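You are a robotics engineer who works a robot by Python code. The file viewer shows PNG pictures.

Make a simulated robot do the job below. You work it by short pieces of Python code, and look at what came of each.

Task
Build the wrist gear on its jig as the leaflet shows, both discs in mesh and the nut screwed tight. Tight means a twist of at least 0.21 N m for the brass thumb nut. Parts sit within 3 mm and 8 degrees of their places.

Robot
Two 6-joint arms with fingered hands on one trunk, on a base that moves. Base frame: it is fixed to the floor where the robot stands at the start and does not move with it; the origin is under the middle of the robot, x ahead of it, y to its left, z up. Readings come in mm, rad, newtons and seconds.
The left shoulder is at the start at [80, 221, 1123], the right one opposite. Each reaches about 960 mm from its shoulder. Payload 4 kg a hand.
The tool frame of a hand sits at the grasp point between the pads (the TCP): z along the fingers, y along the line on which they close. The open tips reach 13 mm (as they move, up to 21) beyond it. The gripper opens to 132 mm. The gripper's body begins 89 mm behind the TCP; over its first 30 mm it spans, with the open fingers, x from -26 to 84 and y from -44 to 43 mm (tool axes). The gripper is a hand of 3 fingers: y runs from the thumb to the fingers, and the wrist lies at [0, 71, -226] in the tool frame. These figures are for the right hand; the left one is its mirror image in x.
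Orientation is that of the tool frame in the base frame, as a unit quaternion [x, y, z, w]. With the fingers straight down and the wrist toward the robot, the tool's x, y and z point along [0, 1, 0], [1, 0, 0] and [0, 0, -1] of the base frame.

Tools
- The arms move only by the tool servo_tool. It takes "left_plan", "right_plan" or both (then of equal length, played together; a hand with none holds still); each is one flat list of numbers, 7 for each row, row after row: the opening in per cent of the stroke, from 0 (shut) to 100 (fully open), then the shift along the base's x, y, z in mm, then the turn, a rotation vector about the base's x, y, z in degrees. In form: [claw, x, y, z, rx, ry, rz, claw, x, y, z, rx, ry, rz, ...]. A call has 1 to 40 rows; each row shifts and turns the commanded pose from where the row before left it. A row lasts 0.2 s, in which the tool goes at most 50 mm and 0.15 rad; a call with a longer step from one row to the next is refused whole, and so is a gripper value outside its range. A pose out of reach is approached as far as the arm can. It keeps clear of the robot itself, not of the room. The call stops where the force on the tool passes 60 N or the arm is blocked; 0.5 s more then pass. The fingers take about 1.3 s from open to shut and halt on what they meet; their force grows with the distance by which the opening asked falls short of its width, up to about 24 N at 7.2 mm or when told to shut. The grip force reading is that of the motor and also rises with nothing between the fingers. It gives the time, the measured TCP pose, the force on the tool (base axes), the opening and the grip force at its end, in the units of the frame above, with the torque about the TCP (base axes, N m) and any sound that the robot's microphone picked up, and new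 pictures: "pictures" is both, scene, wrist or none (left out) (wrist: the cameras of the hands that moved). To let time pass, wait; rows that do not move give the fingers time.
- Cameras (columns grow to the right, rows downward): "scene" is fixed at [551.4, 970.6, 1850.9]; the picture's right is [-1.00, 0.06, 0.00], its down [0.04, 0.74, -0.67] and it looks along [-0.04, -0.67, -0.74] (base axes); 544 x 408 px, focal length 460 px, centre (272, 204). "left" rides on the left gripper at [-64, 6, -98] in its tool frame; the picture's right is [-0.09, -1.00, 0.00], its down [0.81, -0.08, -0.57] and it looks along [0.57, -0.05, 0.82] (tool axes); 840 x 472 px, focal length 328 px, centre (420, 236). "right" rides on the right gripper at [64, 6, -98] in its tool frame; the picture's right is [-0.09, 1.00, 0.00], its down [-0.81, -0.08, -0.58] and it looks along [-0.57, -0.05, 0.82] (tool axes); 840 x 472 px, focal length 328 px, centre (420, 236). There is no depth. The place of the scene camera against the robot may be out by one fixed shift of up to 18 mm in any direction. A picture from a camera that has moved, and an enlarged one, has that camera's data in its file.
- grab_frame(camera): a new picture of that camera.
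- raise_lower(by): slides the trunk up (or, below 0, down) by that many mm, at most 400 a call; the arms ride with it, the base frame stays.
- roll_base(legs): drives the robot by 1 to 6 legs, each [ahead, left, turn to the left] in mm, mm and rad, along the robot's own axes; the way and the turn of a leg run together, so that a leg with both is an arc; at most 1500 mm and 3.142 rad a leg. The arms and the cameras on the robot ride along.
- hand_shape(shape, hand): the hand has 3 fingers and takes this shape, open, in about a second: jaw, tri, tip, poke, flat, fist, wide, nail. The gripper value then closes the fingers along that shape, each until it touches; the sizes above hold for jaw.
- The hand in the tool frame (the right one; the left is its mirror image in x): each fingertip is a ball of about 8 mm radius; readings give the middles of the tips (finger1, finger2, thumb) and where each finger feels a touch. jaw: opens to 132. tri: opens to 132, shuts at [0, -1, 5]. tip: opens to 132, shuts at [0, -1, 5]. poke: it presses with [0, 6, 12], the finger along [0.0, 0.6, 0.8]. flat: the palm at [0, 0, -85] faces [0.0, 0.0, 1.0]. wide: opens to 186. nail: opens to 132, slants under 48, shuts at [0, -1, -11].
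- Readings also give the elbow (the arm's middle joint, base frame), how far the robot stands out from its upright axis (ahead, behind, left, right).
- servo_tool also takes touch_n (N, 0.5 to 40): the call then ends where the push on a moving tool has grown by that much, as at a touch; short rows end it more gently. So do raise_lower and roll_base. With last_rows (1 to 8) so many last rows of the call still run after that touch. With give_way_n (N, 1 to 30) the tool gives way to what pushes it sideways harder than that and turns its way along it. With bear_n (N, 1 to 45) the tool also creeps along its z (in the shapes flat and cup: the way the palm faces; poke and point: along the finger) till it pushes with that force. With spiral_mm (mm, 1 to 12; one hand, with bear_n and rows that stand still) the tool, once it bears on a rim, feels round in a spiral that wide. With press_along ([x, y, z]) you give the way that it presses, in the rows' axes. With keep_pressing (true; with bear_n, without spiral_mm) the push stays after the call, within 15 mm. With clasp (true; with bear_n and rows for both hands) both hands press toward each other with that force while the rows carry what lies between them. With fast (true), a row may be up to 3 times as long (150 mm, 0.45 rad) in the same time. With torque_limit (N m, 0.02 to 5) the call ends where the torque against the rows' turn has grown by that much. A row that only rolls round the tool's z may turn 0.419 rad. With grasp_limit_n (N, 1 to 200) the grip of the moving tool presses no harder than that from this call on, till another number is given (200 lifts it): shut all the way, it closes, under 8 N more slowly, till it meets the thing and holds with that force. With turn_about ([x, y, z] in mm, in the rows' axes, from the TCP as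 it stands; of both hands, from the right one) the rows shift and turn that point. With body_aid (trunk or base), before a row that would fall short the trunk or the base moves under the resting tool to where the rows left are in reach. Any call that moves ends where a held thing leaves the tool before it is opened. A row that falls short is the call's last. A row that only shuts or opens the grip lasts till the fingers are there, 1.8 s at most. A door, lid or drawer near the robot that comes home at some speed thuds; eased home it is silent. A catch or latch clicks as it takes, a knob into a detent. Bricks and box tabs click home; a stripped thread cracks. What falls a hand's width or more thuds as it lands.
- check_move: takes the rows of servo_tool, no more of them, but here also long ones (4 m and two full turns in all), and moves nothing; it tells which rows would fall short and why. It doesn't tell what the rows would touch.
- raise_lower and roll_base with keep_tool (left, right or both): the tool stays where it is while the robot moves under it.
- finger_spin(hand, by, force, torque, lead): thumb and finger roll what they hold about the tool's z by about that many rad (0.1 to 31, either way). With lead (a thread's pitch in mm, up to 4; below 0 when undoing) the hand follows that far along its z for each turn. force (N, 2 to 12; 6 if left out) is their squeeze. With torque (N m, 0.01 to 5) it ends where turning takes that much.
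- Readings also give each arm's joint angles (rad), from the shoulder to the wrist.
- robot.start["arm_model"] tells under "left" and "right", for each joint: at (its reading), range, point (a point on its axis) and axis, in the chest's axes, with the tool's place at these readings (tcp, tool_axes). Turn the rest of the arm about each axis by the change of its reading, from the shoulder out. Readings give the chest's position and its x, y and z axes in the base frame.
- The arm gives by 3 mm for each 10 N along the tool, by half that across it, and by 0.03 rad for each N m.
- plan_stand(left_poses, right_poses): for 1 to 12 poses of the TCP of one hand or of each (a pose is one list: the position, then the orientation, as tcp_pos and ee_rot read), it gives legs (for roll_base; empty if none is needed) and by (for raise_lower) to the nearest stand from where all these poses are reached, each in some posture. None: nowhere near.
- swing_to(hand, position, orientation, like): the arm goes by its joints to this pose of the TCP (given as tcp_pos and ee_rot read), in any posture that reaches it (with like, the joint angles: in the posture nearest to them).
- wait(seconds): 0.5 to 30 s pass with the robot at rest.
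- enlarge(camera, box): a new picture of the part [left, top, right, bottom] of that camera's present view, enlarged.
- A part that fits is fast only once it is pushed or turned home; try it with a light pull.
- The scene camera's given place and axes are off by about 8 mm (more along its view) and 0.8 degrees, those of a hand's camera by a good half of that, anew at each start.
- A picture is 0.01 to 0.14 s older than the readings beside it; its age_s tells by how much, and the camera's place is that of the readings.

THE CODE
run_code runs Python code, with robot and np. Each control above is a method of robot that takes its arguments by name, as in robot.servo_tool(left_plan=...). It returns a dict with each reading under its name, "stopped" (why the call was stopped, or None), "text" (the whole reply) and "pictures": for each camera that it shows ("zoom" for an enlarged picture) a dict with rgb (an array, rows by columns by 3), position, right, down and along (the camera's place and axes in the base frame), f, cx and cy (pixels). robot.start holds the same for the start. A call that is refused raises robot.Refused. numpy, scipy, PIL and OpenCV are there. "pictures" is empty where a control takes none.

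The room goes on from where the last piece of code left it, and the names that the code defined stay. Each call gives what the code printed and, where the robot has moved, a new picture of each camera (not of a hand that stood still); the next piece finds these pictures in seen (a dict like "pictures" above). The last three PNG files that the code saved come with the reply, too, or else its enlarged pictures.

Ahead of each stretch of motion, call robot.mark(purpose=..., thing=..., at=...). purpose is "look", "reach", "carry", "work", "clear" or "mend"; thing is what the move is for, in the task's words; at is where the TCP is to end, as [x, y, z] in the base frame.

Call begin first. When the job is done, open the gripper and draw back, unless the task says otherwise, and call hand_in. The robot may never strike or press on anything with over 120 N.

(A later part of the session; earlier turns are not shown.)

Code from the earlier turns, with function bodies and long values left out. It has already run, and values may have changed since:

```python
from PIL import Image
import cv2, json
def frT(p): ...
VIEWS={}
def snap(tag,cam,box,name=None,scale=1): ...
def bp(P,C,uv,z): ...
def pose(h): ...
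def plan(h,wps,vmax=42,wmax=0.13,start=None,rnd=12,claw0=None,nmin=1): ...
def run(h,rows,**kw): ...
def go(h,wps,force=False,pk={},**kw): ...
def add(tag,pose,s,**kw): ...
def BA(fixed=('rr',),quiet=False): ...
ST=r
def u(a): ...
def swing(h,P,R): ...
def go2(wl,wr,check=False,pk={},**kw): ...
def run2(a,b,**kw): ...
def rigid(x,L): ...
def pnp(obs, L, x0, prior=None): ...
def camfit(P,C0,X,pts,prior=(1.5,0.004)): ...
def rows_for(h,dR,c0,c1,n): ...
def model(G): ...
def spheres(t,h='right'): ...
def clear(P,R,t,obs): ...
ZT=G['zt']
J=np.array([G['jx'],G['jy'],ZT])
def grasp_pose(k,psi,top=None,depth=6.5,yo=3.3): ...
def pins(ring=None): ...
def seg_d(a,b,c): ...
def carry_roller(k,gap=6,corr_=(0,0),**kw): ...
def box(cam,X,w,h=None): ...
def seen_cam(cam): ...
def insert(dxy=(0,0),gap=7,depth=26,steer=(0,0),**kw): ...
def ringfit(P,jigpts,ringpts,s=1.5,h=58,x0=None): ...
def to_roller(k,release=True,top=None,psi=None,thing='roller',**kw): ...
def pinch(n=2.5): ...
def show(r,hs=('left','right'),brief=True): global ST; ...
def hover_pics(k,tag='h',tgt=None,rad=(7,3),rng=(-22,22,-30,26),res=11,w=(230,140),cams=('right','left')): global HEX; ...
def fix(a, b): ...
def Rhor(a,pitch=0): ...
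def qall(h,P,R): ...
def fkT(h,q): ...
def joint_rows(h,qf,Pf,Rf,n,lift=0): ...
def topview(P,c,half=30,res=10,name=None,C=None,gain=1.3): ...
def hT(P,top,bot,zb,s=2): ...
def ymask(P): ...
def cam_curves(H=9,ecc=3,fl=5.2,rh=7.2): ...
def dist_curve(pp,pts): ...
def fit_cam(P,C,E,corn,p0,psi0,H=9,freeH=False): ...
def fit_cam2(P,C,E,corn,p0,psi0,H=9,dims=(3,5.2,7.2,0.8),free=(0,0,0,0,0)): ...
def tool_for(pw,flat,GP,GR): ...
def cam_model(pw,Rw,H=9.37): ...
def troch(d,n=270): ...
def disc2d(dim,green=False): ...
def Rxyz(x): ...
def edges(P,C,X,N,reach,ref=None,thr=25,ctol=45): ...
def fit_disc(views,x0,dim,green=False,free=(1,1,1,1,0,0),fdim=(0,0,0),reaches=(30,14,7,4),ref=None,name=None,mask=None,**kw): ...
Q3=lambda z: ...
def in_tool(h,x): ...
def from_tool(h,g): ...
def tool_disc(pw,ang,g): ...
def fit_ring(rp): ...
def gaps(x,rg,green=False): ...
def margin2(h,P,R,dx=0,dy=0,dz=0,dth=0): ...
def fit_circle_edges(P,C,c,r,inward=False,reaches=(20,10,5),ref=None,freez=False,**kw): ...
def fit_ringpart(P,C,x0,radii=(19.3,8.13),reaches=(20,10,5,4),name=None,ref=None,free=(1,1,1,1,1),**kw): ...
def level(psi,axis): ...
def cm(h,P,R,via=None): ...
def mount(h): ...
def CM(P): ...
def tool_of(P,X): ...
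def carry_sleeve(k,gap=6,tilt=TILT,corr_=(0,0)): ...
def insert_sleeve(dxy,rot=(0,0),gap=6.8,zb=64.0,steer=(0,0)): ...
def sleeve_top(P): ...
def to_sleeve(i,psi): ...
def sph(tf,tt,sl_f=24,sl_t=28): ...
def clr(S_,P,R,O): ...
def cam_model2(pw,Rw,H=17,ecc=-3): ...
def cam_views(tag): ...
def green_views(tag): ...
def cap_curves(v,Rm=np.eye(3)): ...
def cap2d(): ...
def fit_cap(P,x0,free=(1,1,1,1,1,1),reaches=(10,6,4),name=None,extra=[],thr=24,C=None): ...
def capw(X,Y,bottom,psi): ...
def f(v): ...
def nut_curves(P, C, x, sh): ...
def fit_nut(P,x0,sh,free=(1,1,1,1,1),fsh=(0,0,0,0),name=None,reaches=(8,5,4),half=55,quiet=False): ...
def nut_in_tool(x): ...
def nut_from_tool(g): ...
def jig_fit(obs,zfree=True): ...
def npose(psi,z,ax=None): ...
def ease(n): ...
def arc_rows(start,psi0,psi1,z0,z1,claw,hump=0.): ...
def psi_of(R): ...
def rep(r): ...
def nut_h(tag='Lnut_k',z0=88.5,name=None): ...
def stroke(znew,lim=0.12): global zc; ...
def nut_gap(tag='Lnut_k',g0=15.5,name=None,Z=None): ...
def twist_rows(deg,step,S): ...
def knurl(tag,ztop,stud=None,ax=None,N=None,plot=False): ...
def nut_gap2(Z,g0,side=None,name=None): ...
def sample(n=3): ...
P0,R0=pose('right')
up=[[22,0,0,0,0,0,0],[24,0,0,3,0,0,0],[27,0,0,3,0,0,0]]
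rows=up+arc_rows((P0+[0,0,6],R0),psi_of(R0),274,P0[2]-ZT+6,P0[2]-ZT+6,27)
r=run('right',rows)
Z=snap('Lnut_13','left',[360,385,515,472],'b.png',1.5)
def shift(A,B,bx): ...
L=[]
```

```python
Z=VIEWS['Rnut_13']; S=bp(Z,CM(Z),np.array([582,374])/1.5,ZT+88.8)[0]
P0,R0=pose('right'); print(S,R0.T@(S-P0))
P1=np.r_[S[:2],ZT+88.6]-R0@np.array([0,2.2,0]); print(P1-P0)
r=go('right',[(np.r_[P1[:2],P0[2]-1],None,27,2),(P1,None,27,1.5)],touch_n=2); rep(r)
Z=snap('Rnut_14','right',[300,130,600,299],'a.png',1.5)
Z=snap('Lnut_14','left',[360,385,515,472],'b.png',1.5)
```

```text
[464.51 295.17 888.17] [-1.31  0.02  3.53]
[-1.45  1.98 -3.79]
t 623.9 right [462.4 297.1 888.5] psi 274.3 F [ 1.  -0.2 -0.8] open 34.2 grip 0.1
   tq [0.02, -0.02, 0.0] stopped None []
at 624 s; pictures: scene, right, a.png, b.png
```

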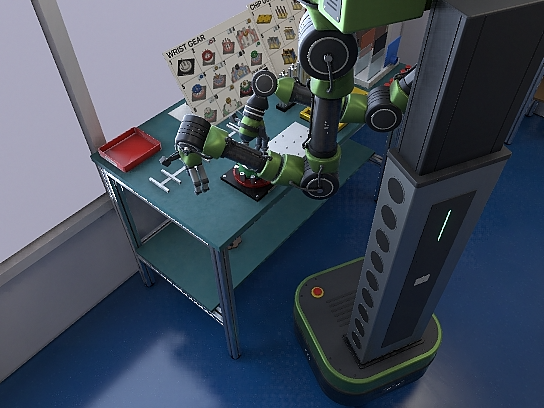

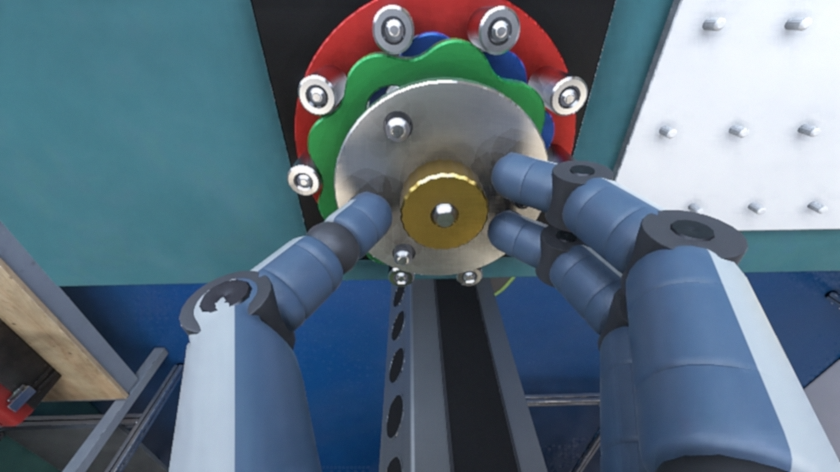

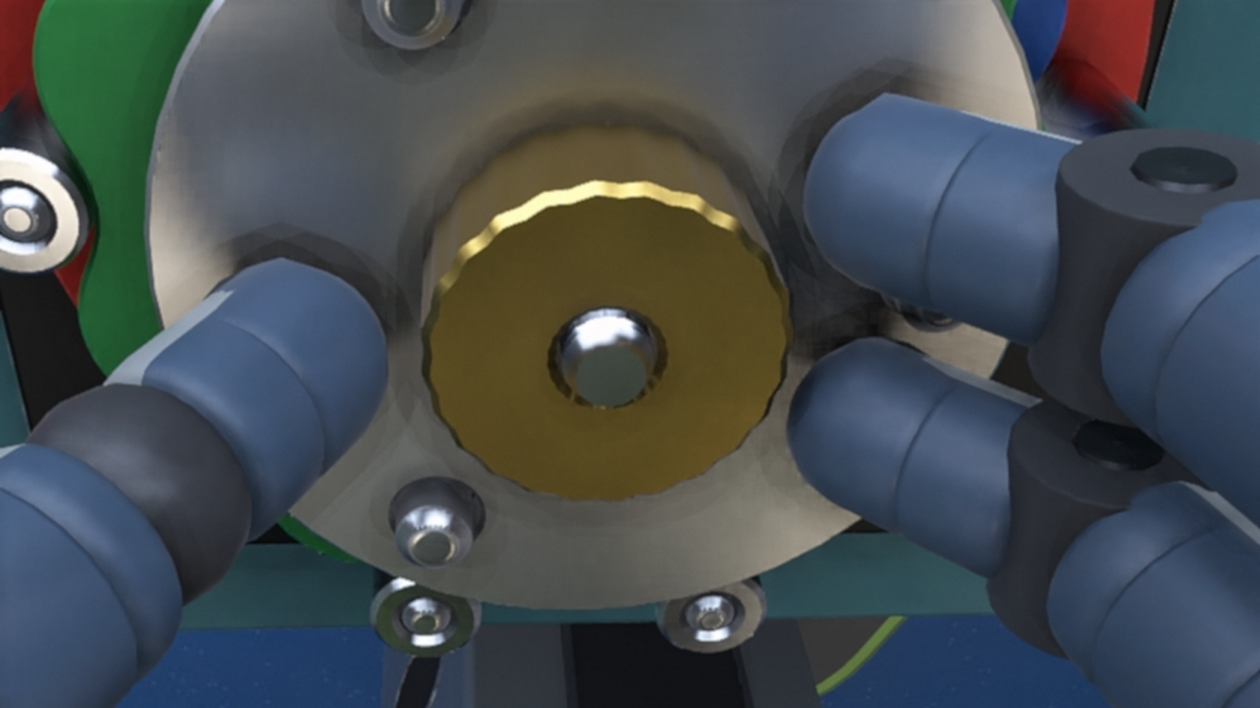

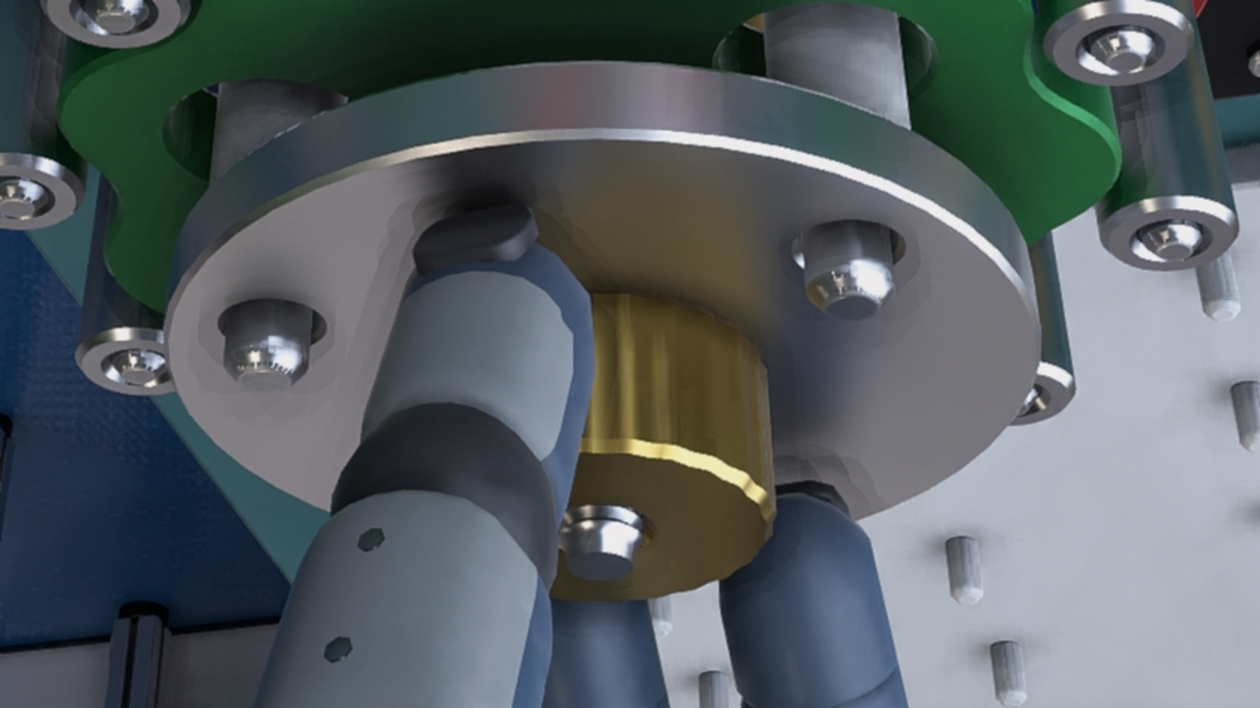

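```python
r=run('right',[[0,0,0,0,0,0,0]]*3,grasp_limit_n=11); rep(r)
r=sample(1)
Z=snap('Rnut_15','right',[300,130,600,299],'a.png',1.5)
Z=snap('Lnut_15','left',[360,385,515,472])
```

```text
t 625.3 right [462.4 297.  888.1] psi 274.3 F [-0.4 -0.6 -0.2] open 20.7 grip 8.2 tips [[11.7, 18.8, 4.8], [-11.5, 19.2, 5.7], [-0.5, -19.3, 3.5]] touch [[8.6, 14.7, 4.9], [-9.2, 15.0, 4.6], [-0.1, -14.6, 4.3]]
   tq [-0.01, 0.02, -0.03] stopped None []
625.8 tq [0.03, 0.05, 0.02] F [0.6, -0.7, -0.1] [0.1, -0.19, -0.11] 20.4 8.1 [540.0, -102.4, 888.1] [[8.4, 14.8, 4.5], [-8.9, 14.5, 4.5], [0.2, -15.3, 3.4]]
at 626 s; pictures: scene, right, a.png
```

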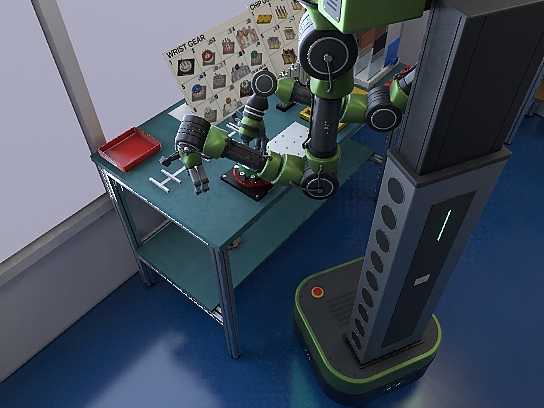

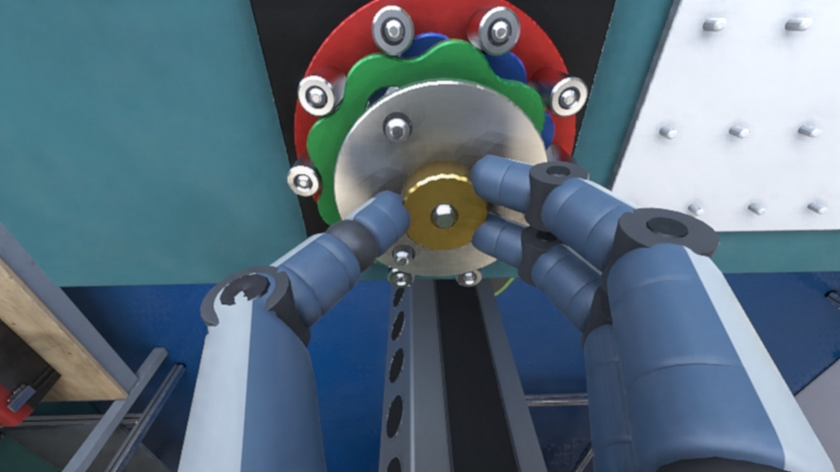

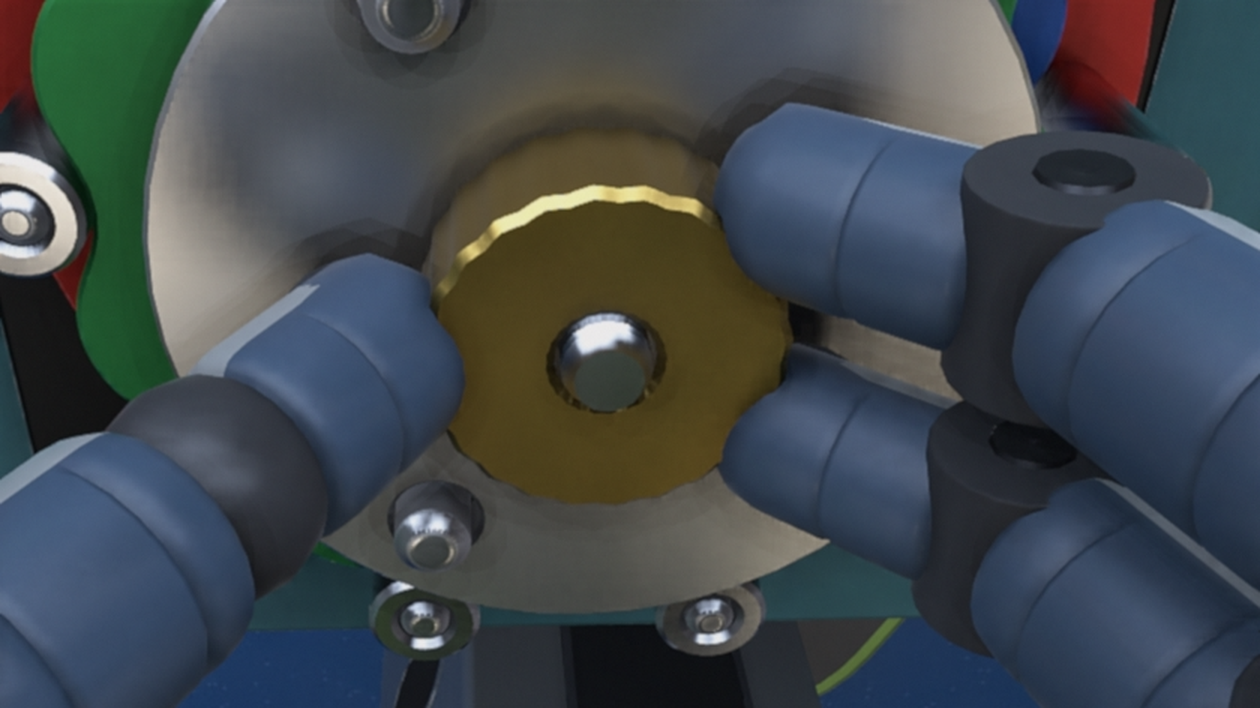

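```python
def phase(tag,stud,zt=86.2):
    im,a0=knurl(tag,zt,stud); im=im.astype(float); t=np.arange(0,360,.5); rr=np.arange(12,19,.05)
    m=abs((t-a0+180)%360-180)<=22.5
    y=im[...,0]+im[...,1]; y=y[50:100]; w=np.clip(y-(y.max(0)+y.min(0))/2,0,None); h=(w*rr[50:100,None]).sum(0)/w.sum(0)
    tt=((t[m]-a0+180)%360-180); A=np.c_[np.cos(np.radians(24*t[m])),np.sin(np.radians(24*t[m])),np.ones(m.sum()),tt,tt**2]
    c=np.linalg.lstsq(A,h[m],rcond=None)[0]; return round(np.degrees(np.arctan2(c[1],c[0]))/24%15,2),round(np.hypot(*c[:2]),3)
for tag,stud in [('Rnut_6',(604,352)),('Rnut_7',(602,347)),('Rnut_8',(607,388)),('Rnut_9',(600,373)),('Rnut_10',(618,381)),('Rnut_11',(627,382)),('Rnut_12',(621,380)),('Rnut_13',(582,374)),('Rnut_14',(611,376)),('Rnut_15',(610,380))]: print(tag,phase(tag,stud))
Z=VIEWS['Rnut_15']; S=bp(Z,CM(Z),np.array([610,380])/1.5,ZT+88.8)[0]
r=run('right',twist_rows(9,1.5,S),torque_limit=0.28); rep(r)
r=sample(1)
Z=snap('Rnut_16','right',[300,130,600,299],'a.png',1.5)
print(phase('Rnut_16',(610,380)))
```

```text
Rnut_6 (np.float64(8.59), np.float64(0.147))
Rnut_7 (np.float64(5.82), np.float64(0.151))
Rnut_8 (np.float64(6.3), np.float64(0.145))
Rnut_9 (np.float64(9.8), np.float64(0.157))
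Rnut_10 (np.float64(11.61), np.float64(0.141))
Rnut_11 (np.float64(8.23), np.float64(0.126))
Rnut_12 (np.float64(8.26), np.float64(0.125))
Rnut_13 (np.float64(5.15), np.float64(0.15))
Rnut_14 (np.float64(5.6), np.float64(0.141))
Rnut_15 (np.float64(5.76), np.float64(0.151))
t 627.4 right [462.9 296.9 888. ] psi 265.4 F [ 2.4  0.7 -0.6] open 20.4 grip 11.1 tips [[12.6, 18.0, 3.9], [-11.5, 19.2, 5.7], [-0.5, -19.3, 3.5]] touch [[9.6, 13.9, 4.9], [-9.3, 14.8, 4.0], [0.4, -15.5, 4.4]]
   tq [0.01, -0.03, 0.15] stopped None []
627.9 tq [0.03, -0.04, 0.15] F [1.8, -1.4, -0.8] [1.99, -1.66, -0.05] 20.7 11.3 [540.2, -102.8, 888.1] [[9.1, 14.2, 5.2], [-8.7, 15.0, 4.9], [0.6, -14.9, 4.1]]
(np.float64(5.5), np.float64(0.146))
at 628 s; pictures: scene, right, a.png
```

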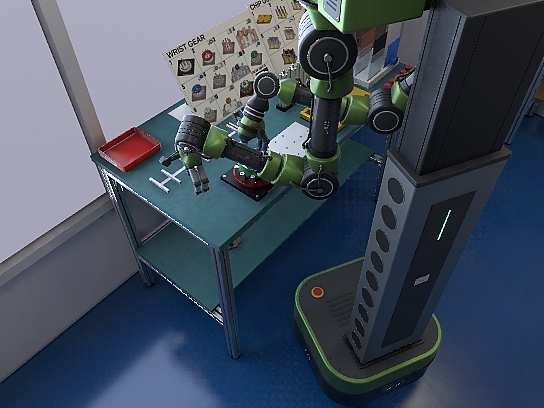

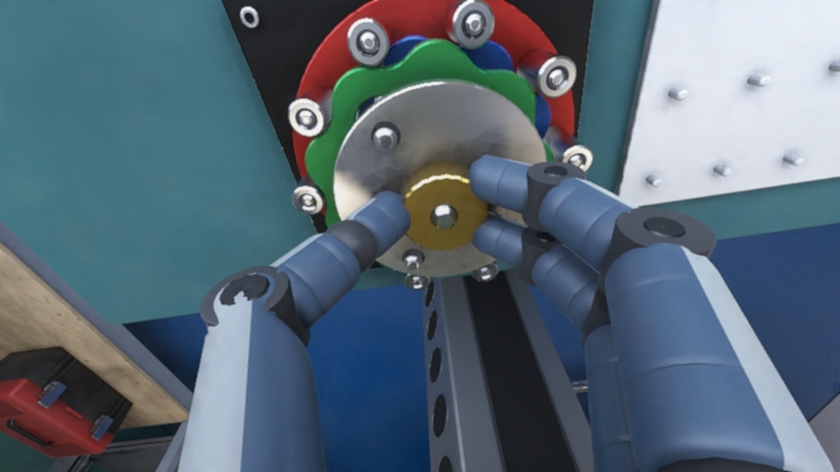

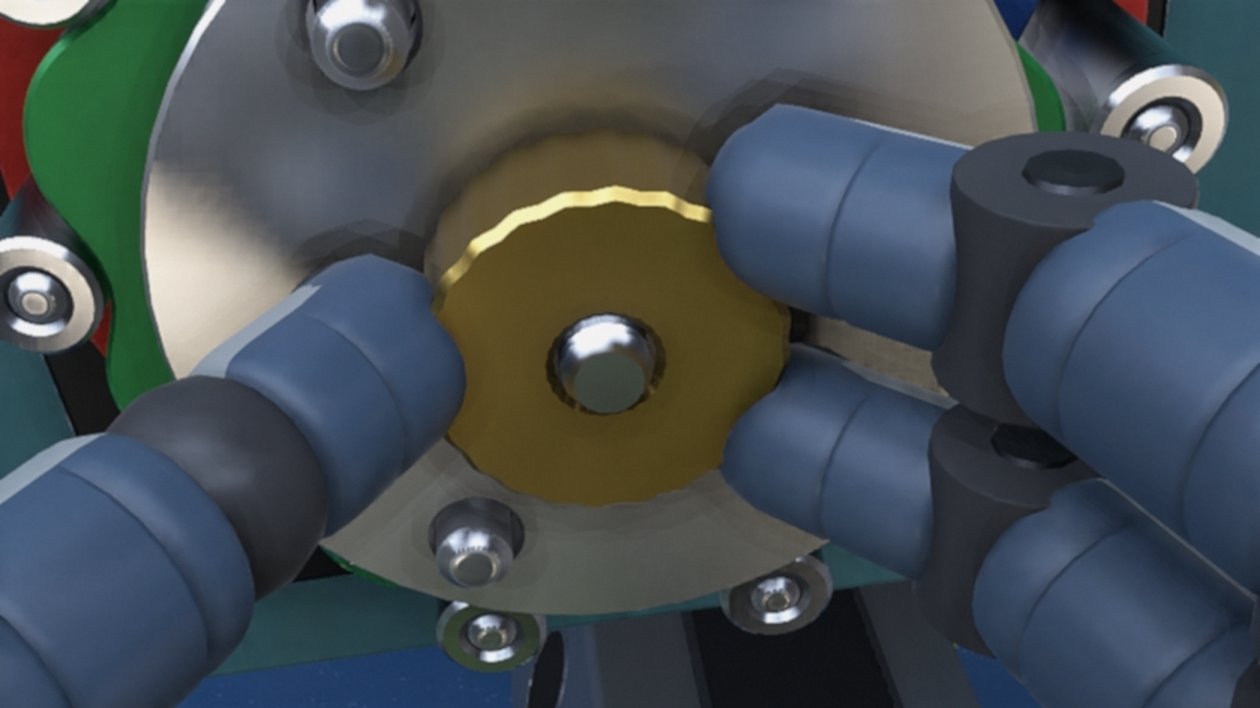

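```python
r=run('right',twist_rows(9,1.5,S),torque_limit=0.14,grasp_limit_n=15); rep(r)
r=sample(2)
Z=snap('Rnut_17','right',[300,130,600,299],'a.png',1.5)
print(phase('Rnut_17',(610,380)))
```

```text
t 630.3 right [463.4 295.7 887.6] psi 256.6 F [ 4.7  0.6 -0.4] open 20.0 grip 15.0 tips [[12.4, 16.4, 4.6], [-12.0, 17.8, 5.6], [-0.5, -19.3, 3.5]] touch [[9.5, 13.7, 4.5], [-8.6, 14.3, 4.8], [0.1, -14.5, 4.1]]
   tq [0.01, -0.04, 0.26] stopped None []
630.8 tq [0.04, 0.0, 0.29] F [3.6, -2.3, 0.4] [3.15, -2.04, 0.02] 20.0 15.4 [539.8, -104.0, 887.6] [[9.4, 13.5, 5.6], [-8.8, 14.3, 4.4], [0.5, -15.2, 4.3]]
631.3 tq [-0.02, -0.02, 0.3] F [2.9, -2.0, -0.4] [3.33, -2.14, 0.3] 20.0 15.4 [539.8, -104.0, 887.6] [[8.6, 13.3, 4.9], [-8.7, 13.6, 4.9], [0.0, -15.0, 4.6]]
(np.float64(4.78), np.float64(0.147))
at 631 s; pictures: scene, right, a.png
```

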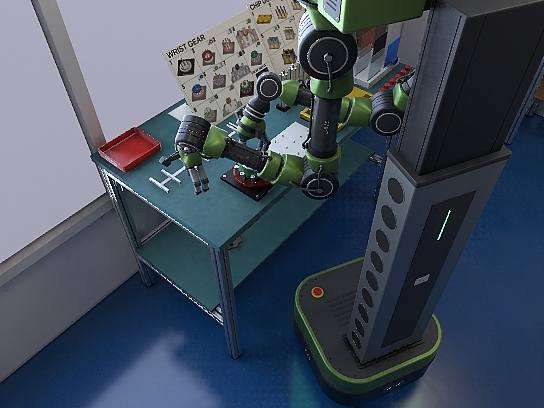

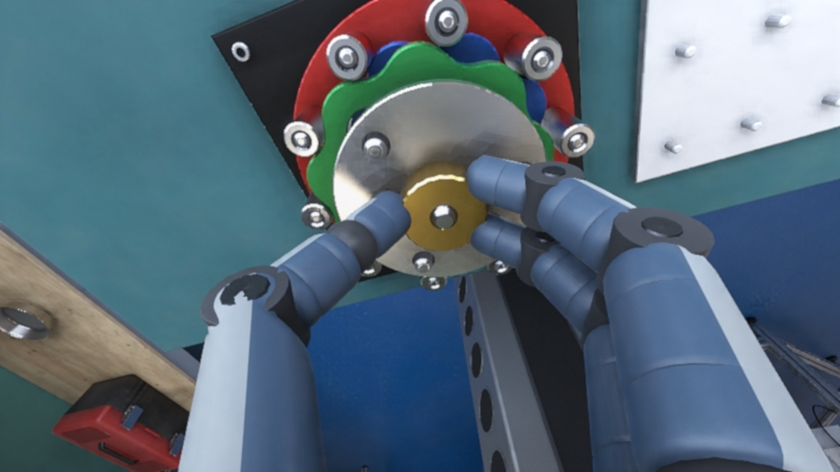

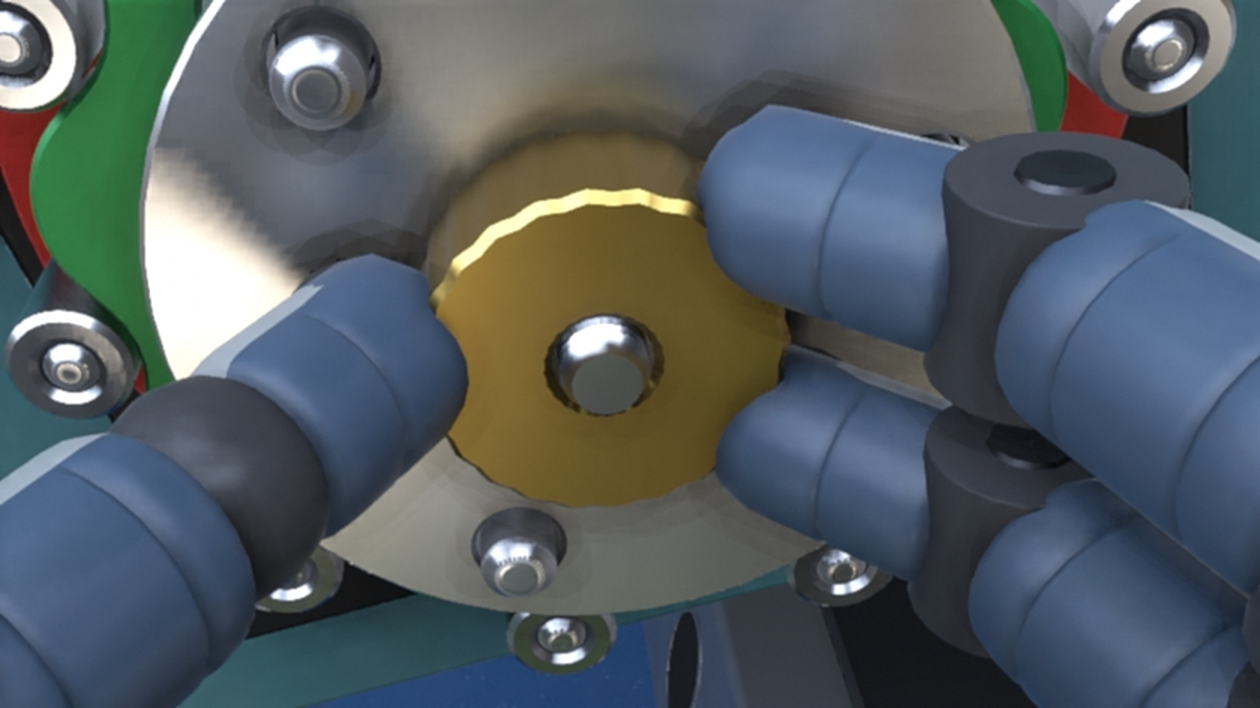

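```python
r=run('right',twist_rows(4.5,1.5,S),torque_limit=0.07); rep(r)
r=sample(1)
Z=snap('Rnut_18','right',[300,130,600,299],'a.png',1.5)
print(phase('Rnut_18',(608,383)))
Z=snap('Lnut_18','left',[360,385,515,472],'b.png',1.5)
```

```text
t 632.3 right [463.7 295.6 887.6] psi 252.4 F [ 2.5  2.8 -0.1] open 20.0 grip 14.9 tips [[12.4, 16.4, 4.6], [-12.0, 17.8, 5.6], [-0.5, -19.3, 3.5]] touch [[9.4, 14.1, 5.3], [-9.1, 15.4, 4.7], [-0.2, -15.4, 4.1]]
   tq [-0.04, -0.04, 0.3] stopped None []
632.8 tq [0.01, 0.0, 0.28] F [3.7, -1.8, 0.2] [2.92, -1.35, 0.09] 20.0 15.3 [539.9, -104.3, 887.6] [[8.8, 14.4, 5.1], [-8.7, 14.6, 5.2], [0.2, -14.9, 5.1]]
(np.float64(1.55), np.float64(0.145))
at 633 s; pictures: scene, right, a.png, b.png
```

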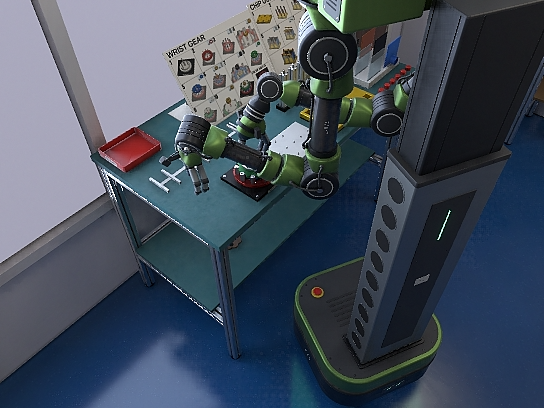

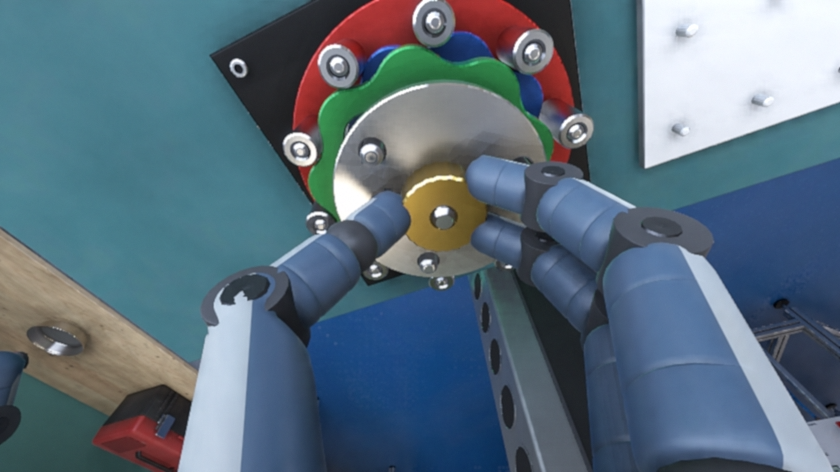

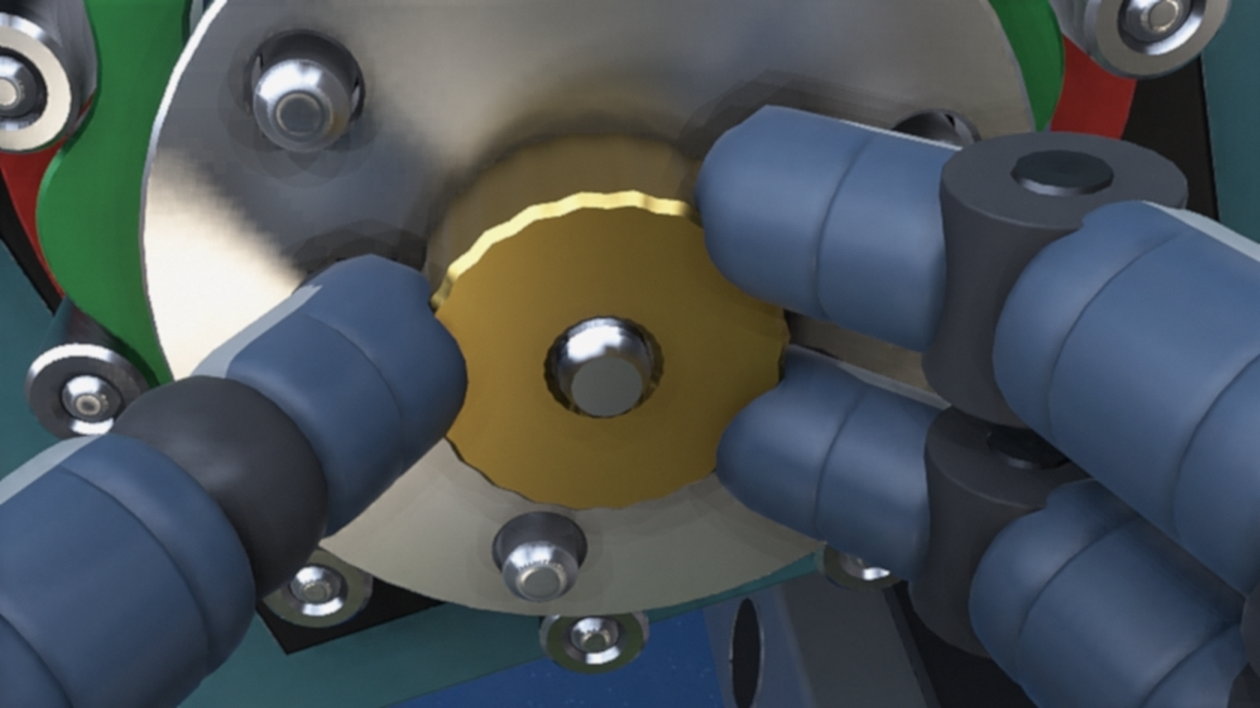

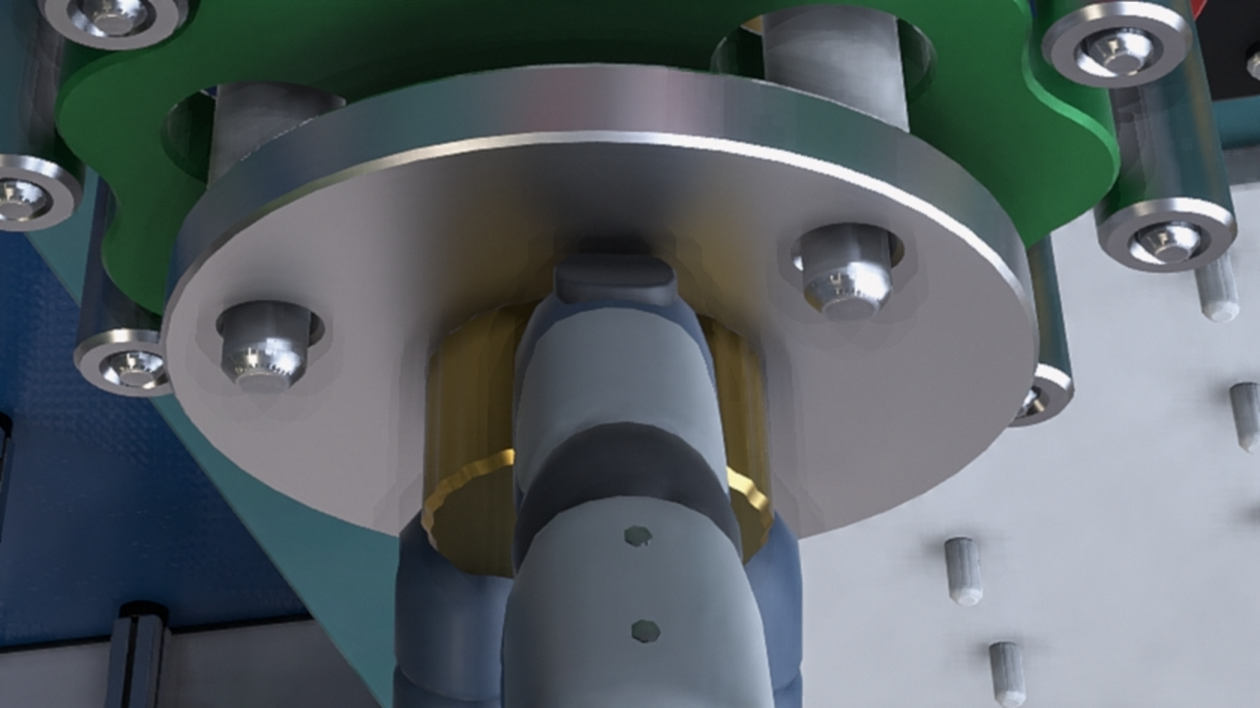

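```python
r=run('right',twist_rows(7.5,1.5,S),torque_limit=0.07); rep(r)
r=sample(1)
Z=snap('Rnut_19','right',[300,130,600,299],'a.png',1.5)
print(phase('Rnut_19',(608,383)))
```

```text
t 634.1 right [465.4 296.1 887.7] psi 244.9 F [ 7.1 -0.3 -0.5] open 20.8 grip 14.4 tips [[12.7, 15.5, 5.3], [-11.9, 18.6, 4.6], [-0.5, -19.3, 3.5]] touch [[8.9, 13.0, 5.5], [-9.8, 14.9, 4.5], [-1.4, -14.0, 3.7]]
   tq [0.01, -0.04, 0.24] stopped None []
634.6 tq [-0.03, -0.01, 0.28] F [5.2, -5.4, 0.4] [5.05, -5.29, 0.4] 20.8 14.8 [541.5, -105.1, 887.7] [[7.7, 12.7, 5.2], [-10.0, 15.0, 4.1], [-1.3, -14.4, 3.4]]
(np.float64(0.54), np.float64(0.066))
at 635 s; pictures: scene, right, a.png
```

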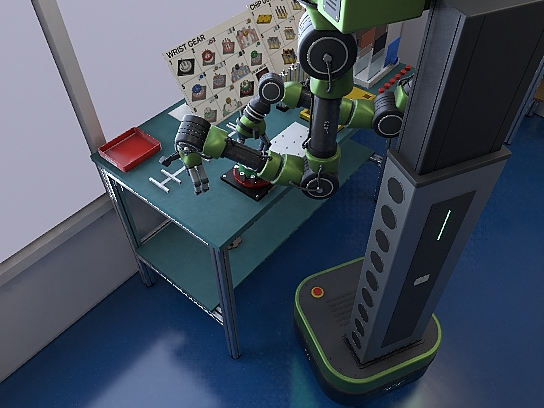

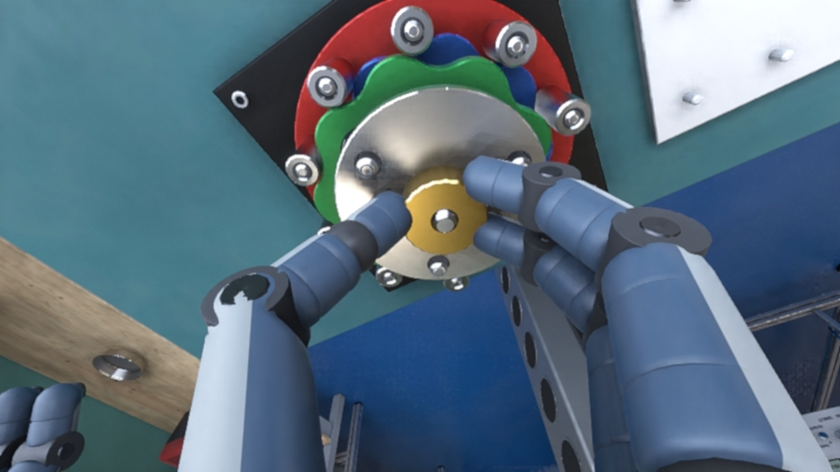

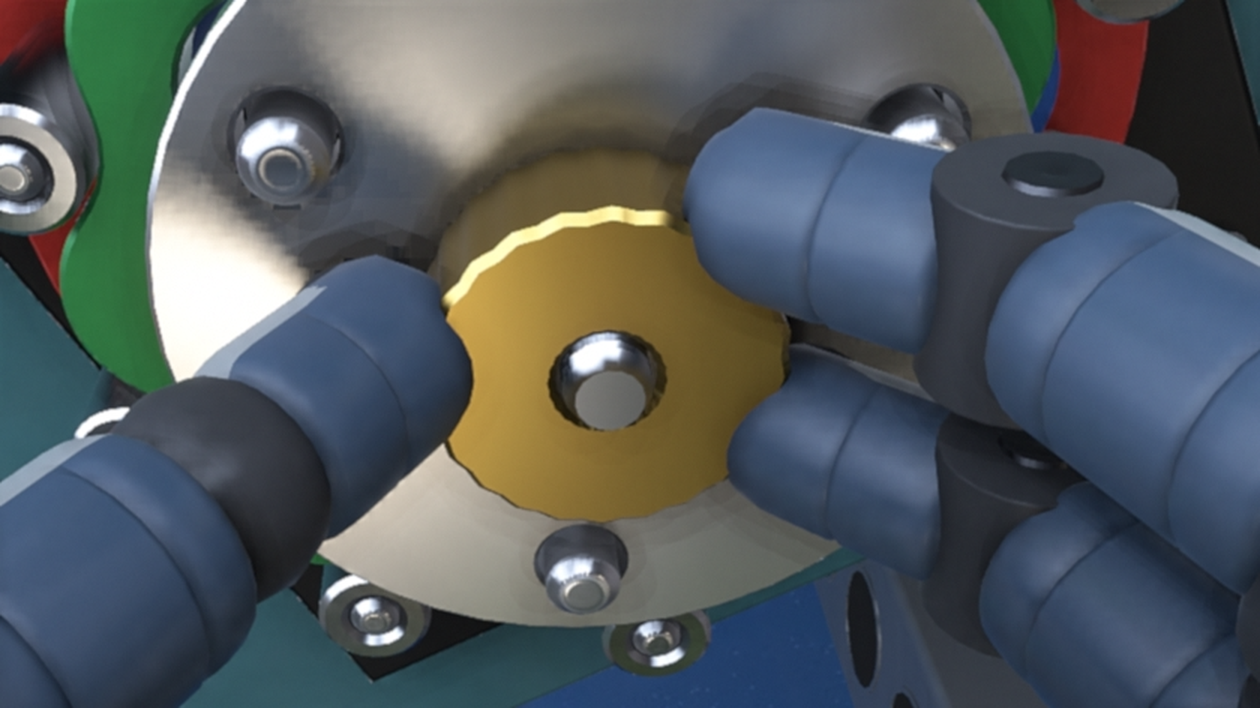

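```python
print(phase('Rnut_17',(608,383)),phase('Rnut_18',(607,386)),phase('Rnut_19',(610,400)))
L=[]
for tag,zt,stud,ax in [('Rnut_15',86.2,(610,380),None),('Rnut_16',86.2,(610,381),None),('Rnut_17',86.2,(608,383),None),('Rnut_18',86.2,(607,386),None),('Rnut_19',86.2,(610,400),None)]:
    im,a0=knurl(tag,zt,stud,ax); im=cv2.resize(im,(1440,140)); im=np.ascontiguousarray(im); cv2.putText(im,tag,(5,15),0,.5,(255,255,255),1)
    for d in range(0,360,15): cv2.line(im,(d*4,0),(d*4,40),(255,0,0),1)
    L.append(im)
Image.fromarray(np.vstack(L)).save('a.png')
Z=snap('Lnut_19','left',[360,385,515,472],'b.png',1.5)
Z=VIEWS['Rnut_19']; S=bp(Z,CM(Z),np.array([610,400])/1.5,ZT+88.8)[0]; P0,R0=pose('right'); print(S,R0.T@(S-P0))
```

```text
(np.float64(4.15), np.float64(0.145)) (np.float64(1.19), np.float64(0.143)) (np.float64(2.2), np.float64(0.152))
[463.01 294.81 888.17] [-1.6  2.2 -0.4]
at 635 s; pictures: a.png, b.png
```

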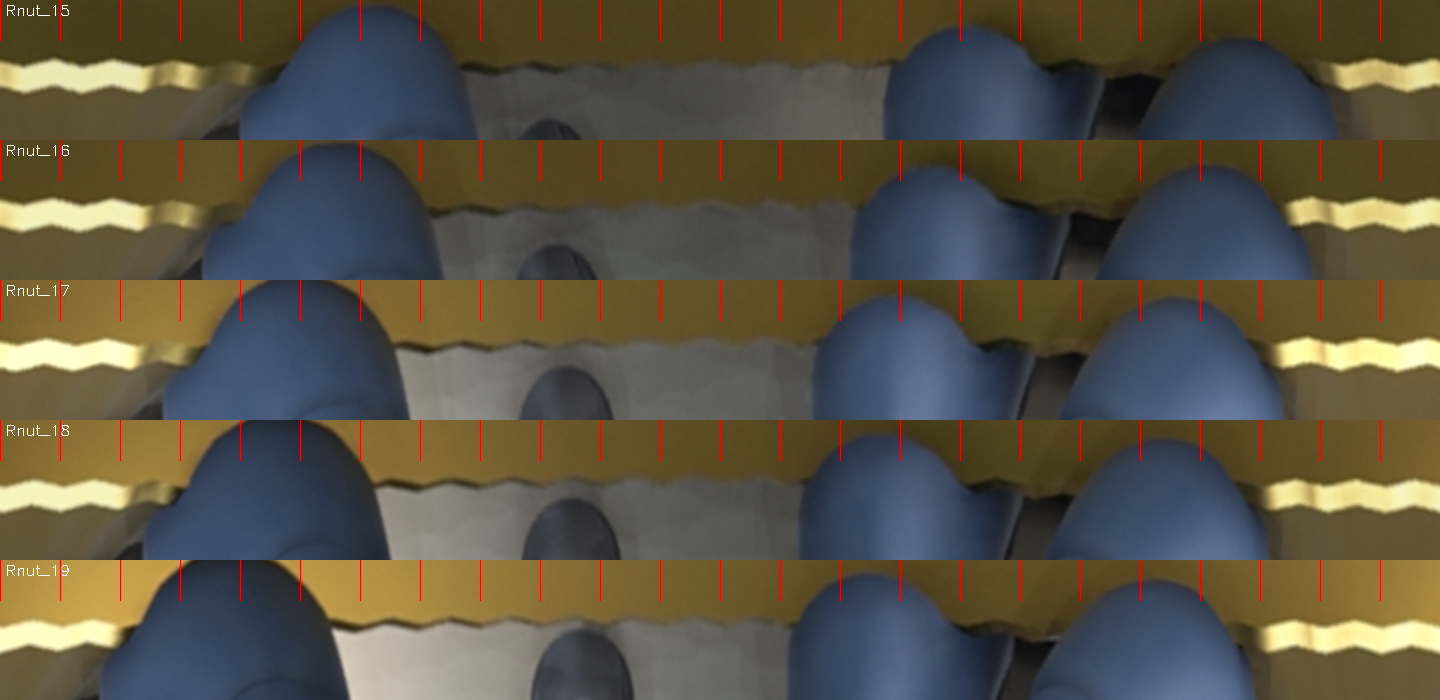

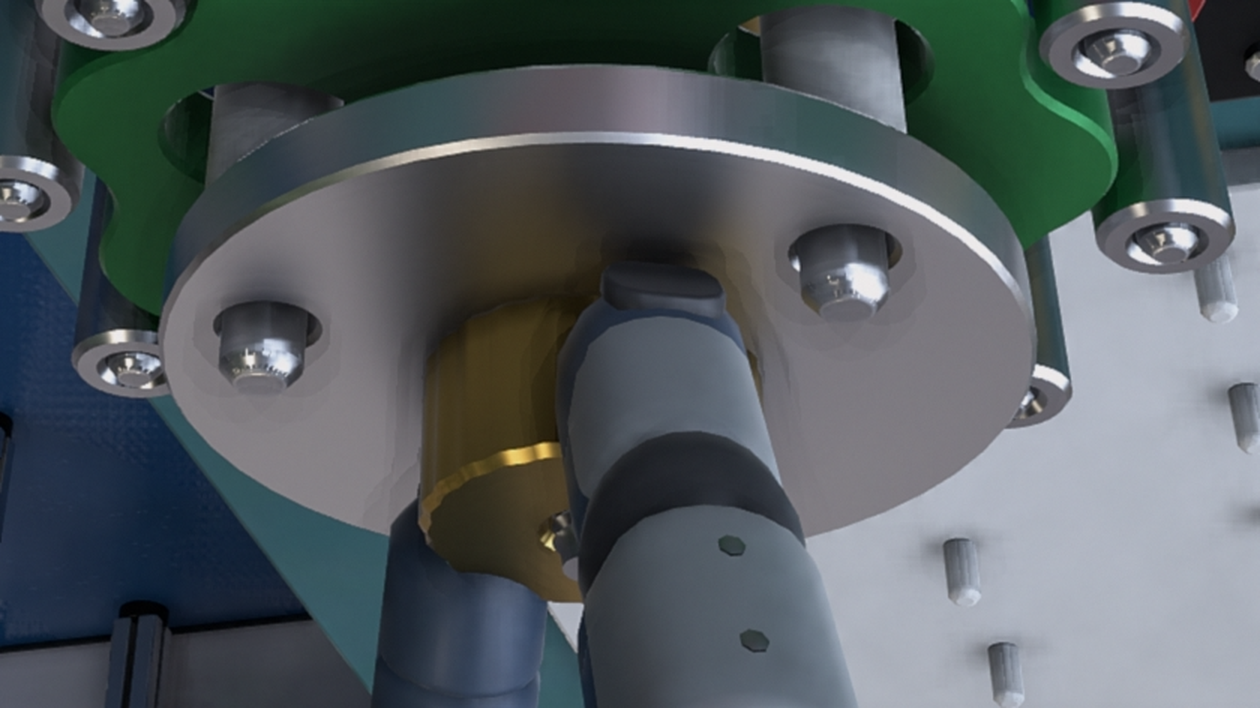

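```python
P0,R0=pose('right')
Pe=np.array([545,165,ZT+135.])
rows,m=plan('right',[(P0+[0,0,34],None,34,14),(Pe,226,50,36)],start=(P0+[0,0,7],R0),claw0=26)
rows=np.r_[[[21,0,0,0,0,0,0],[22,0,0,3,0,0,0],[26,0,0,4,0,0,0]],rows]
t=robot.check_move(right_plan=np.ravel(rows).tolist())['text'].split('\n')[0]; print(t,m); assert t.startswith('every')
robot.mark(purpose='clear',thing='brass thumb nut',at=frT(Pe).tolist())
r=run('right',rows); rep(r)
Z=snap('Rend','right',box('right',np.r_[J[:2],ZT+45],220),'a.png',1.5)
Z=snap('Lend','left',[335,305,535,472],'b.png',1.3)
print(nut_gap2(snap('Lend2','left',[360,385,515,472]),14))
for n,bx in [('rollerR',(1095,195,1240,275)),('pinL',(228,350,305,392)),('capedge',(450,55,800,150)),('nutedge',(640,432,760,500))]: print(n,*shift('Lnut_13','Lend2',bx))
```

```text
every row is in reach 0.3108182643501536
t 639.3 right [542.9 165.1 934.8] psi 225.4 F [-0.5 -0.1 -0.8] open 65.0 grip 0.1
   tq [-0.02, -0.01, -0.02] stopped None []
(np.float64(13.91), np.int64(77), np.float64(-18.0), array([463.01, 295.32]))
rollerR [ 0.55 -0.15] 0.955
pinL [0.75 0.3 ] 0.973
capedge [1.67 0.66] 0.979
nutedge [4.75 1.65] 0.926
at 639 s; pictures: scene, right, a.png, b.png
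```

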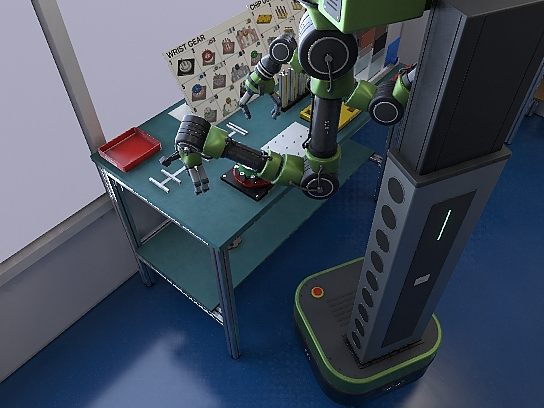

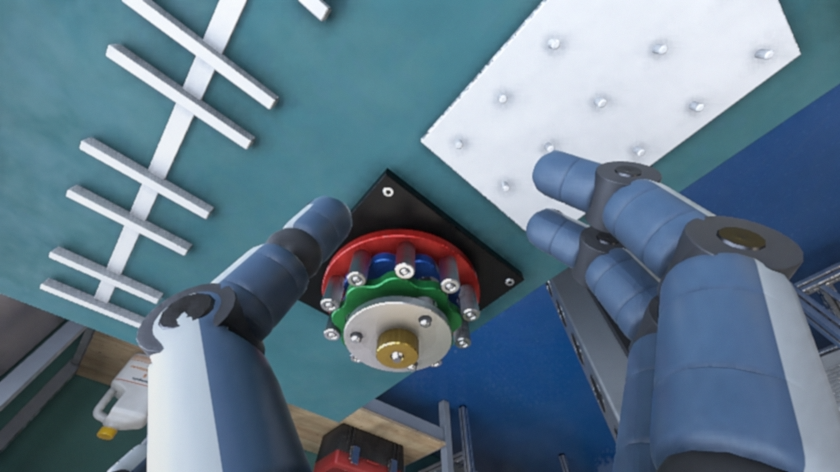

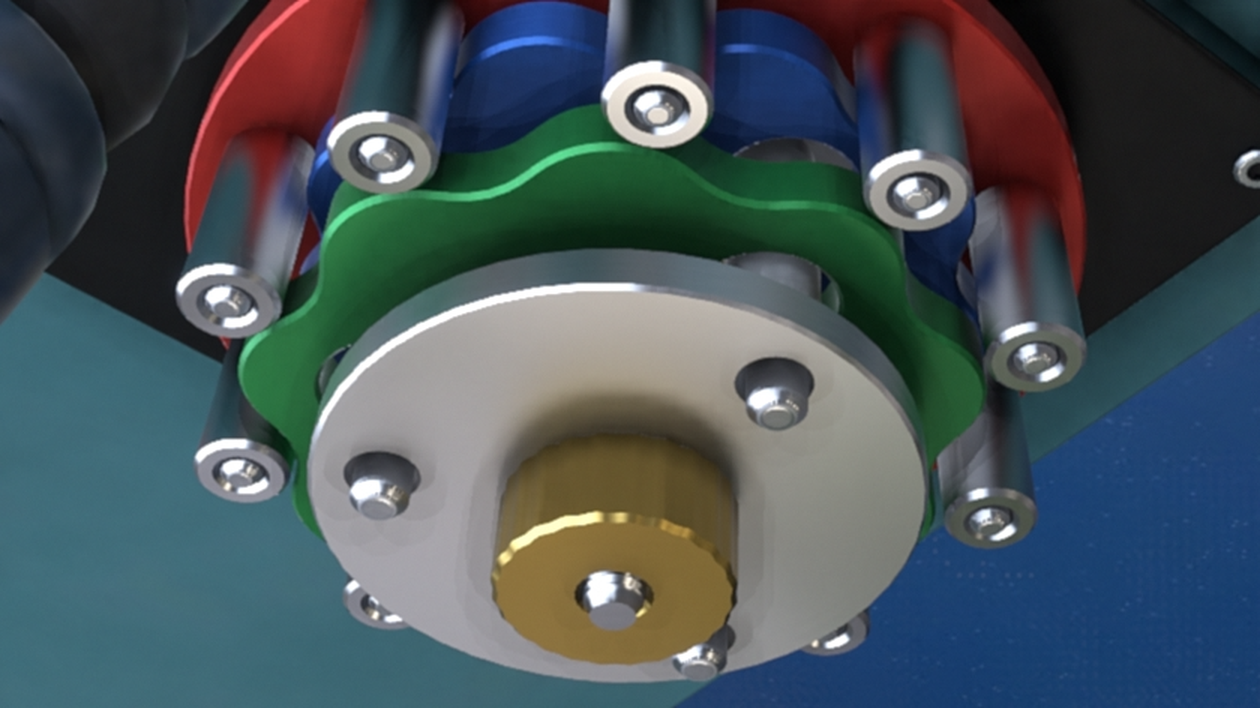

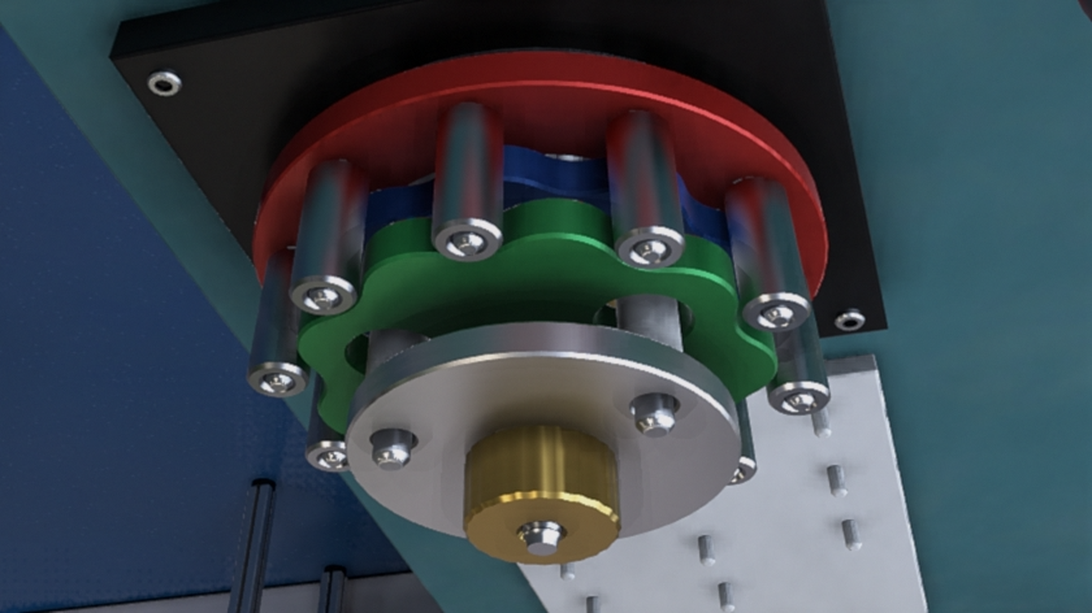

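```python
Z=snap('Rend_n','right',box('right',np.r_[J[:2],ZT+82],90),'a.png',1.5)
snap('Sleaf2','scene',[155,10,300,135],'b.png',2)
snap('Sall','scene',[80,60,400,260],'c.png',2)
```

```text
at 639 s; pictures: a.png, b.png, c.png
```

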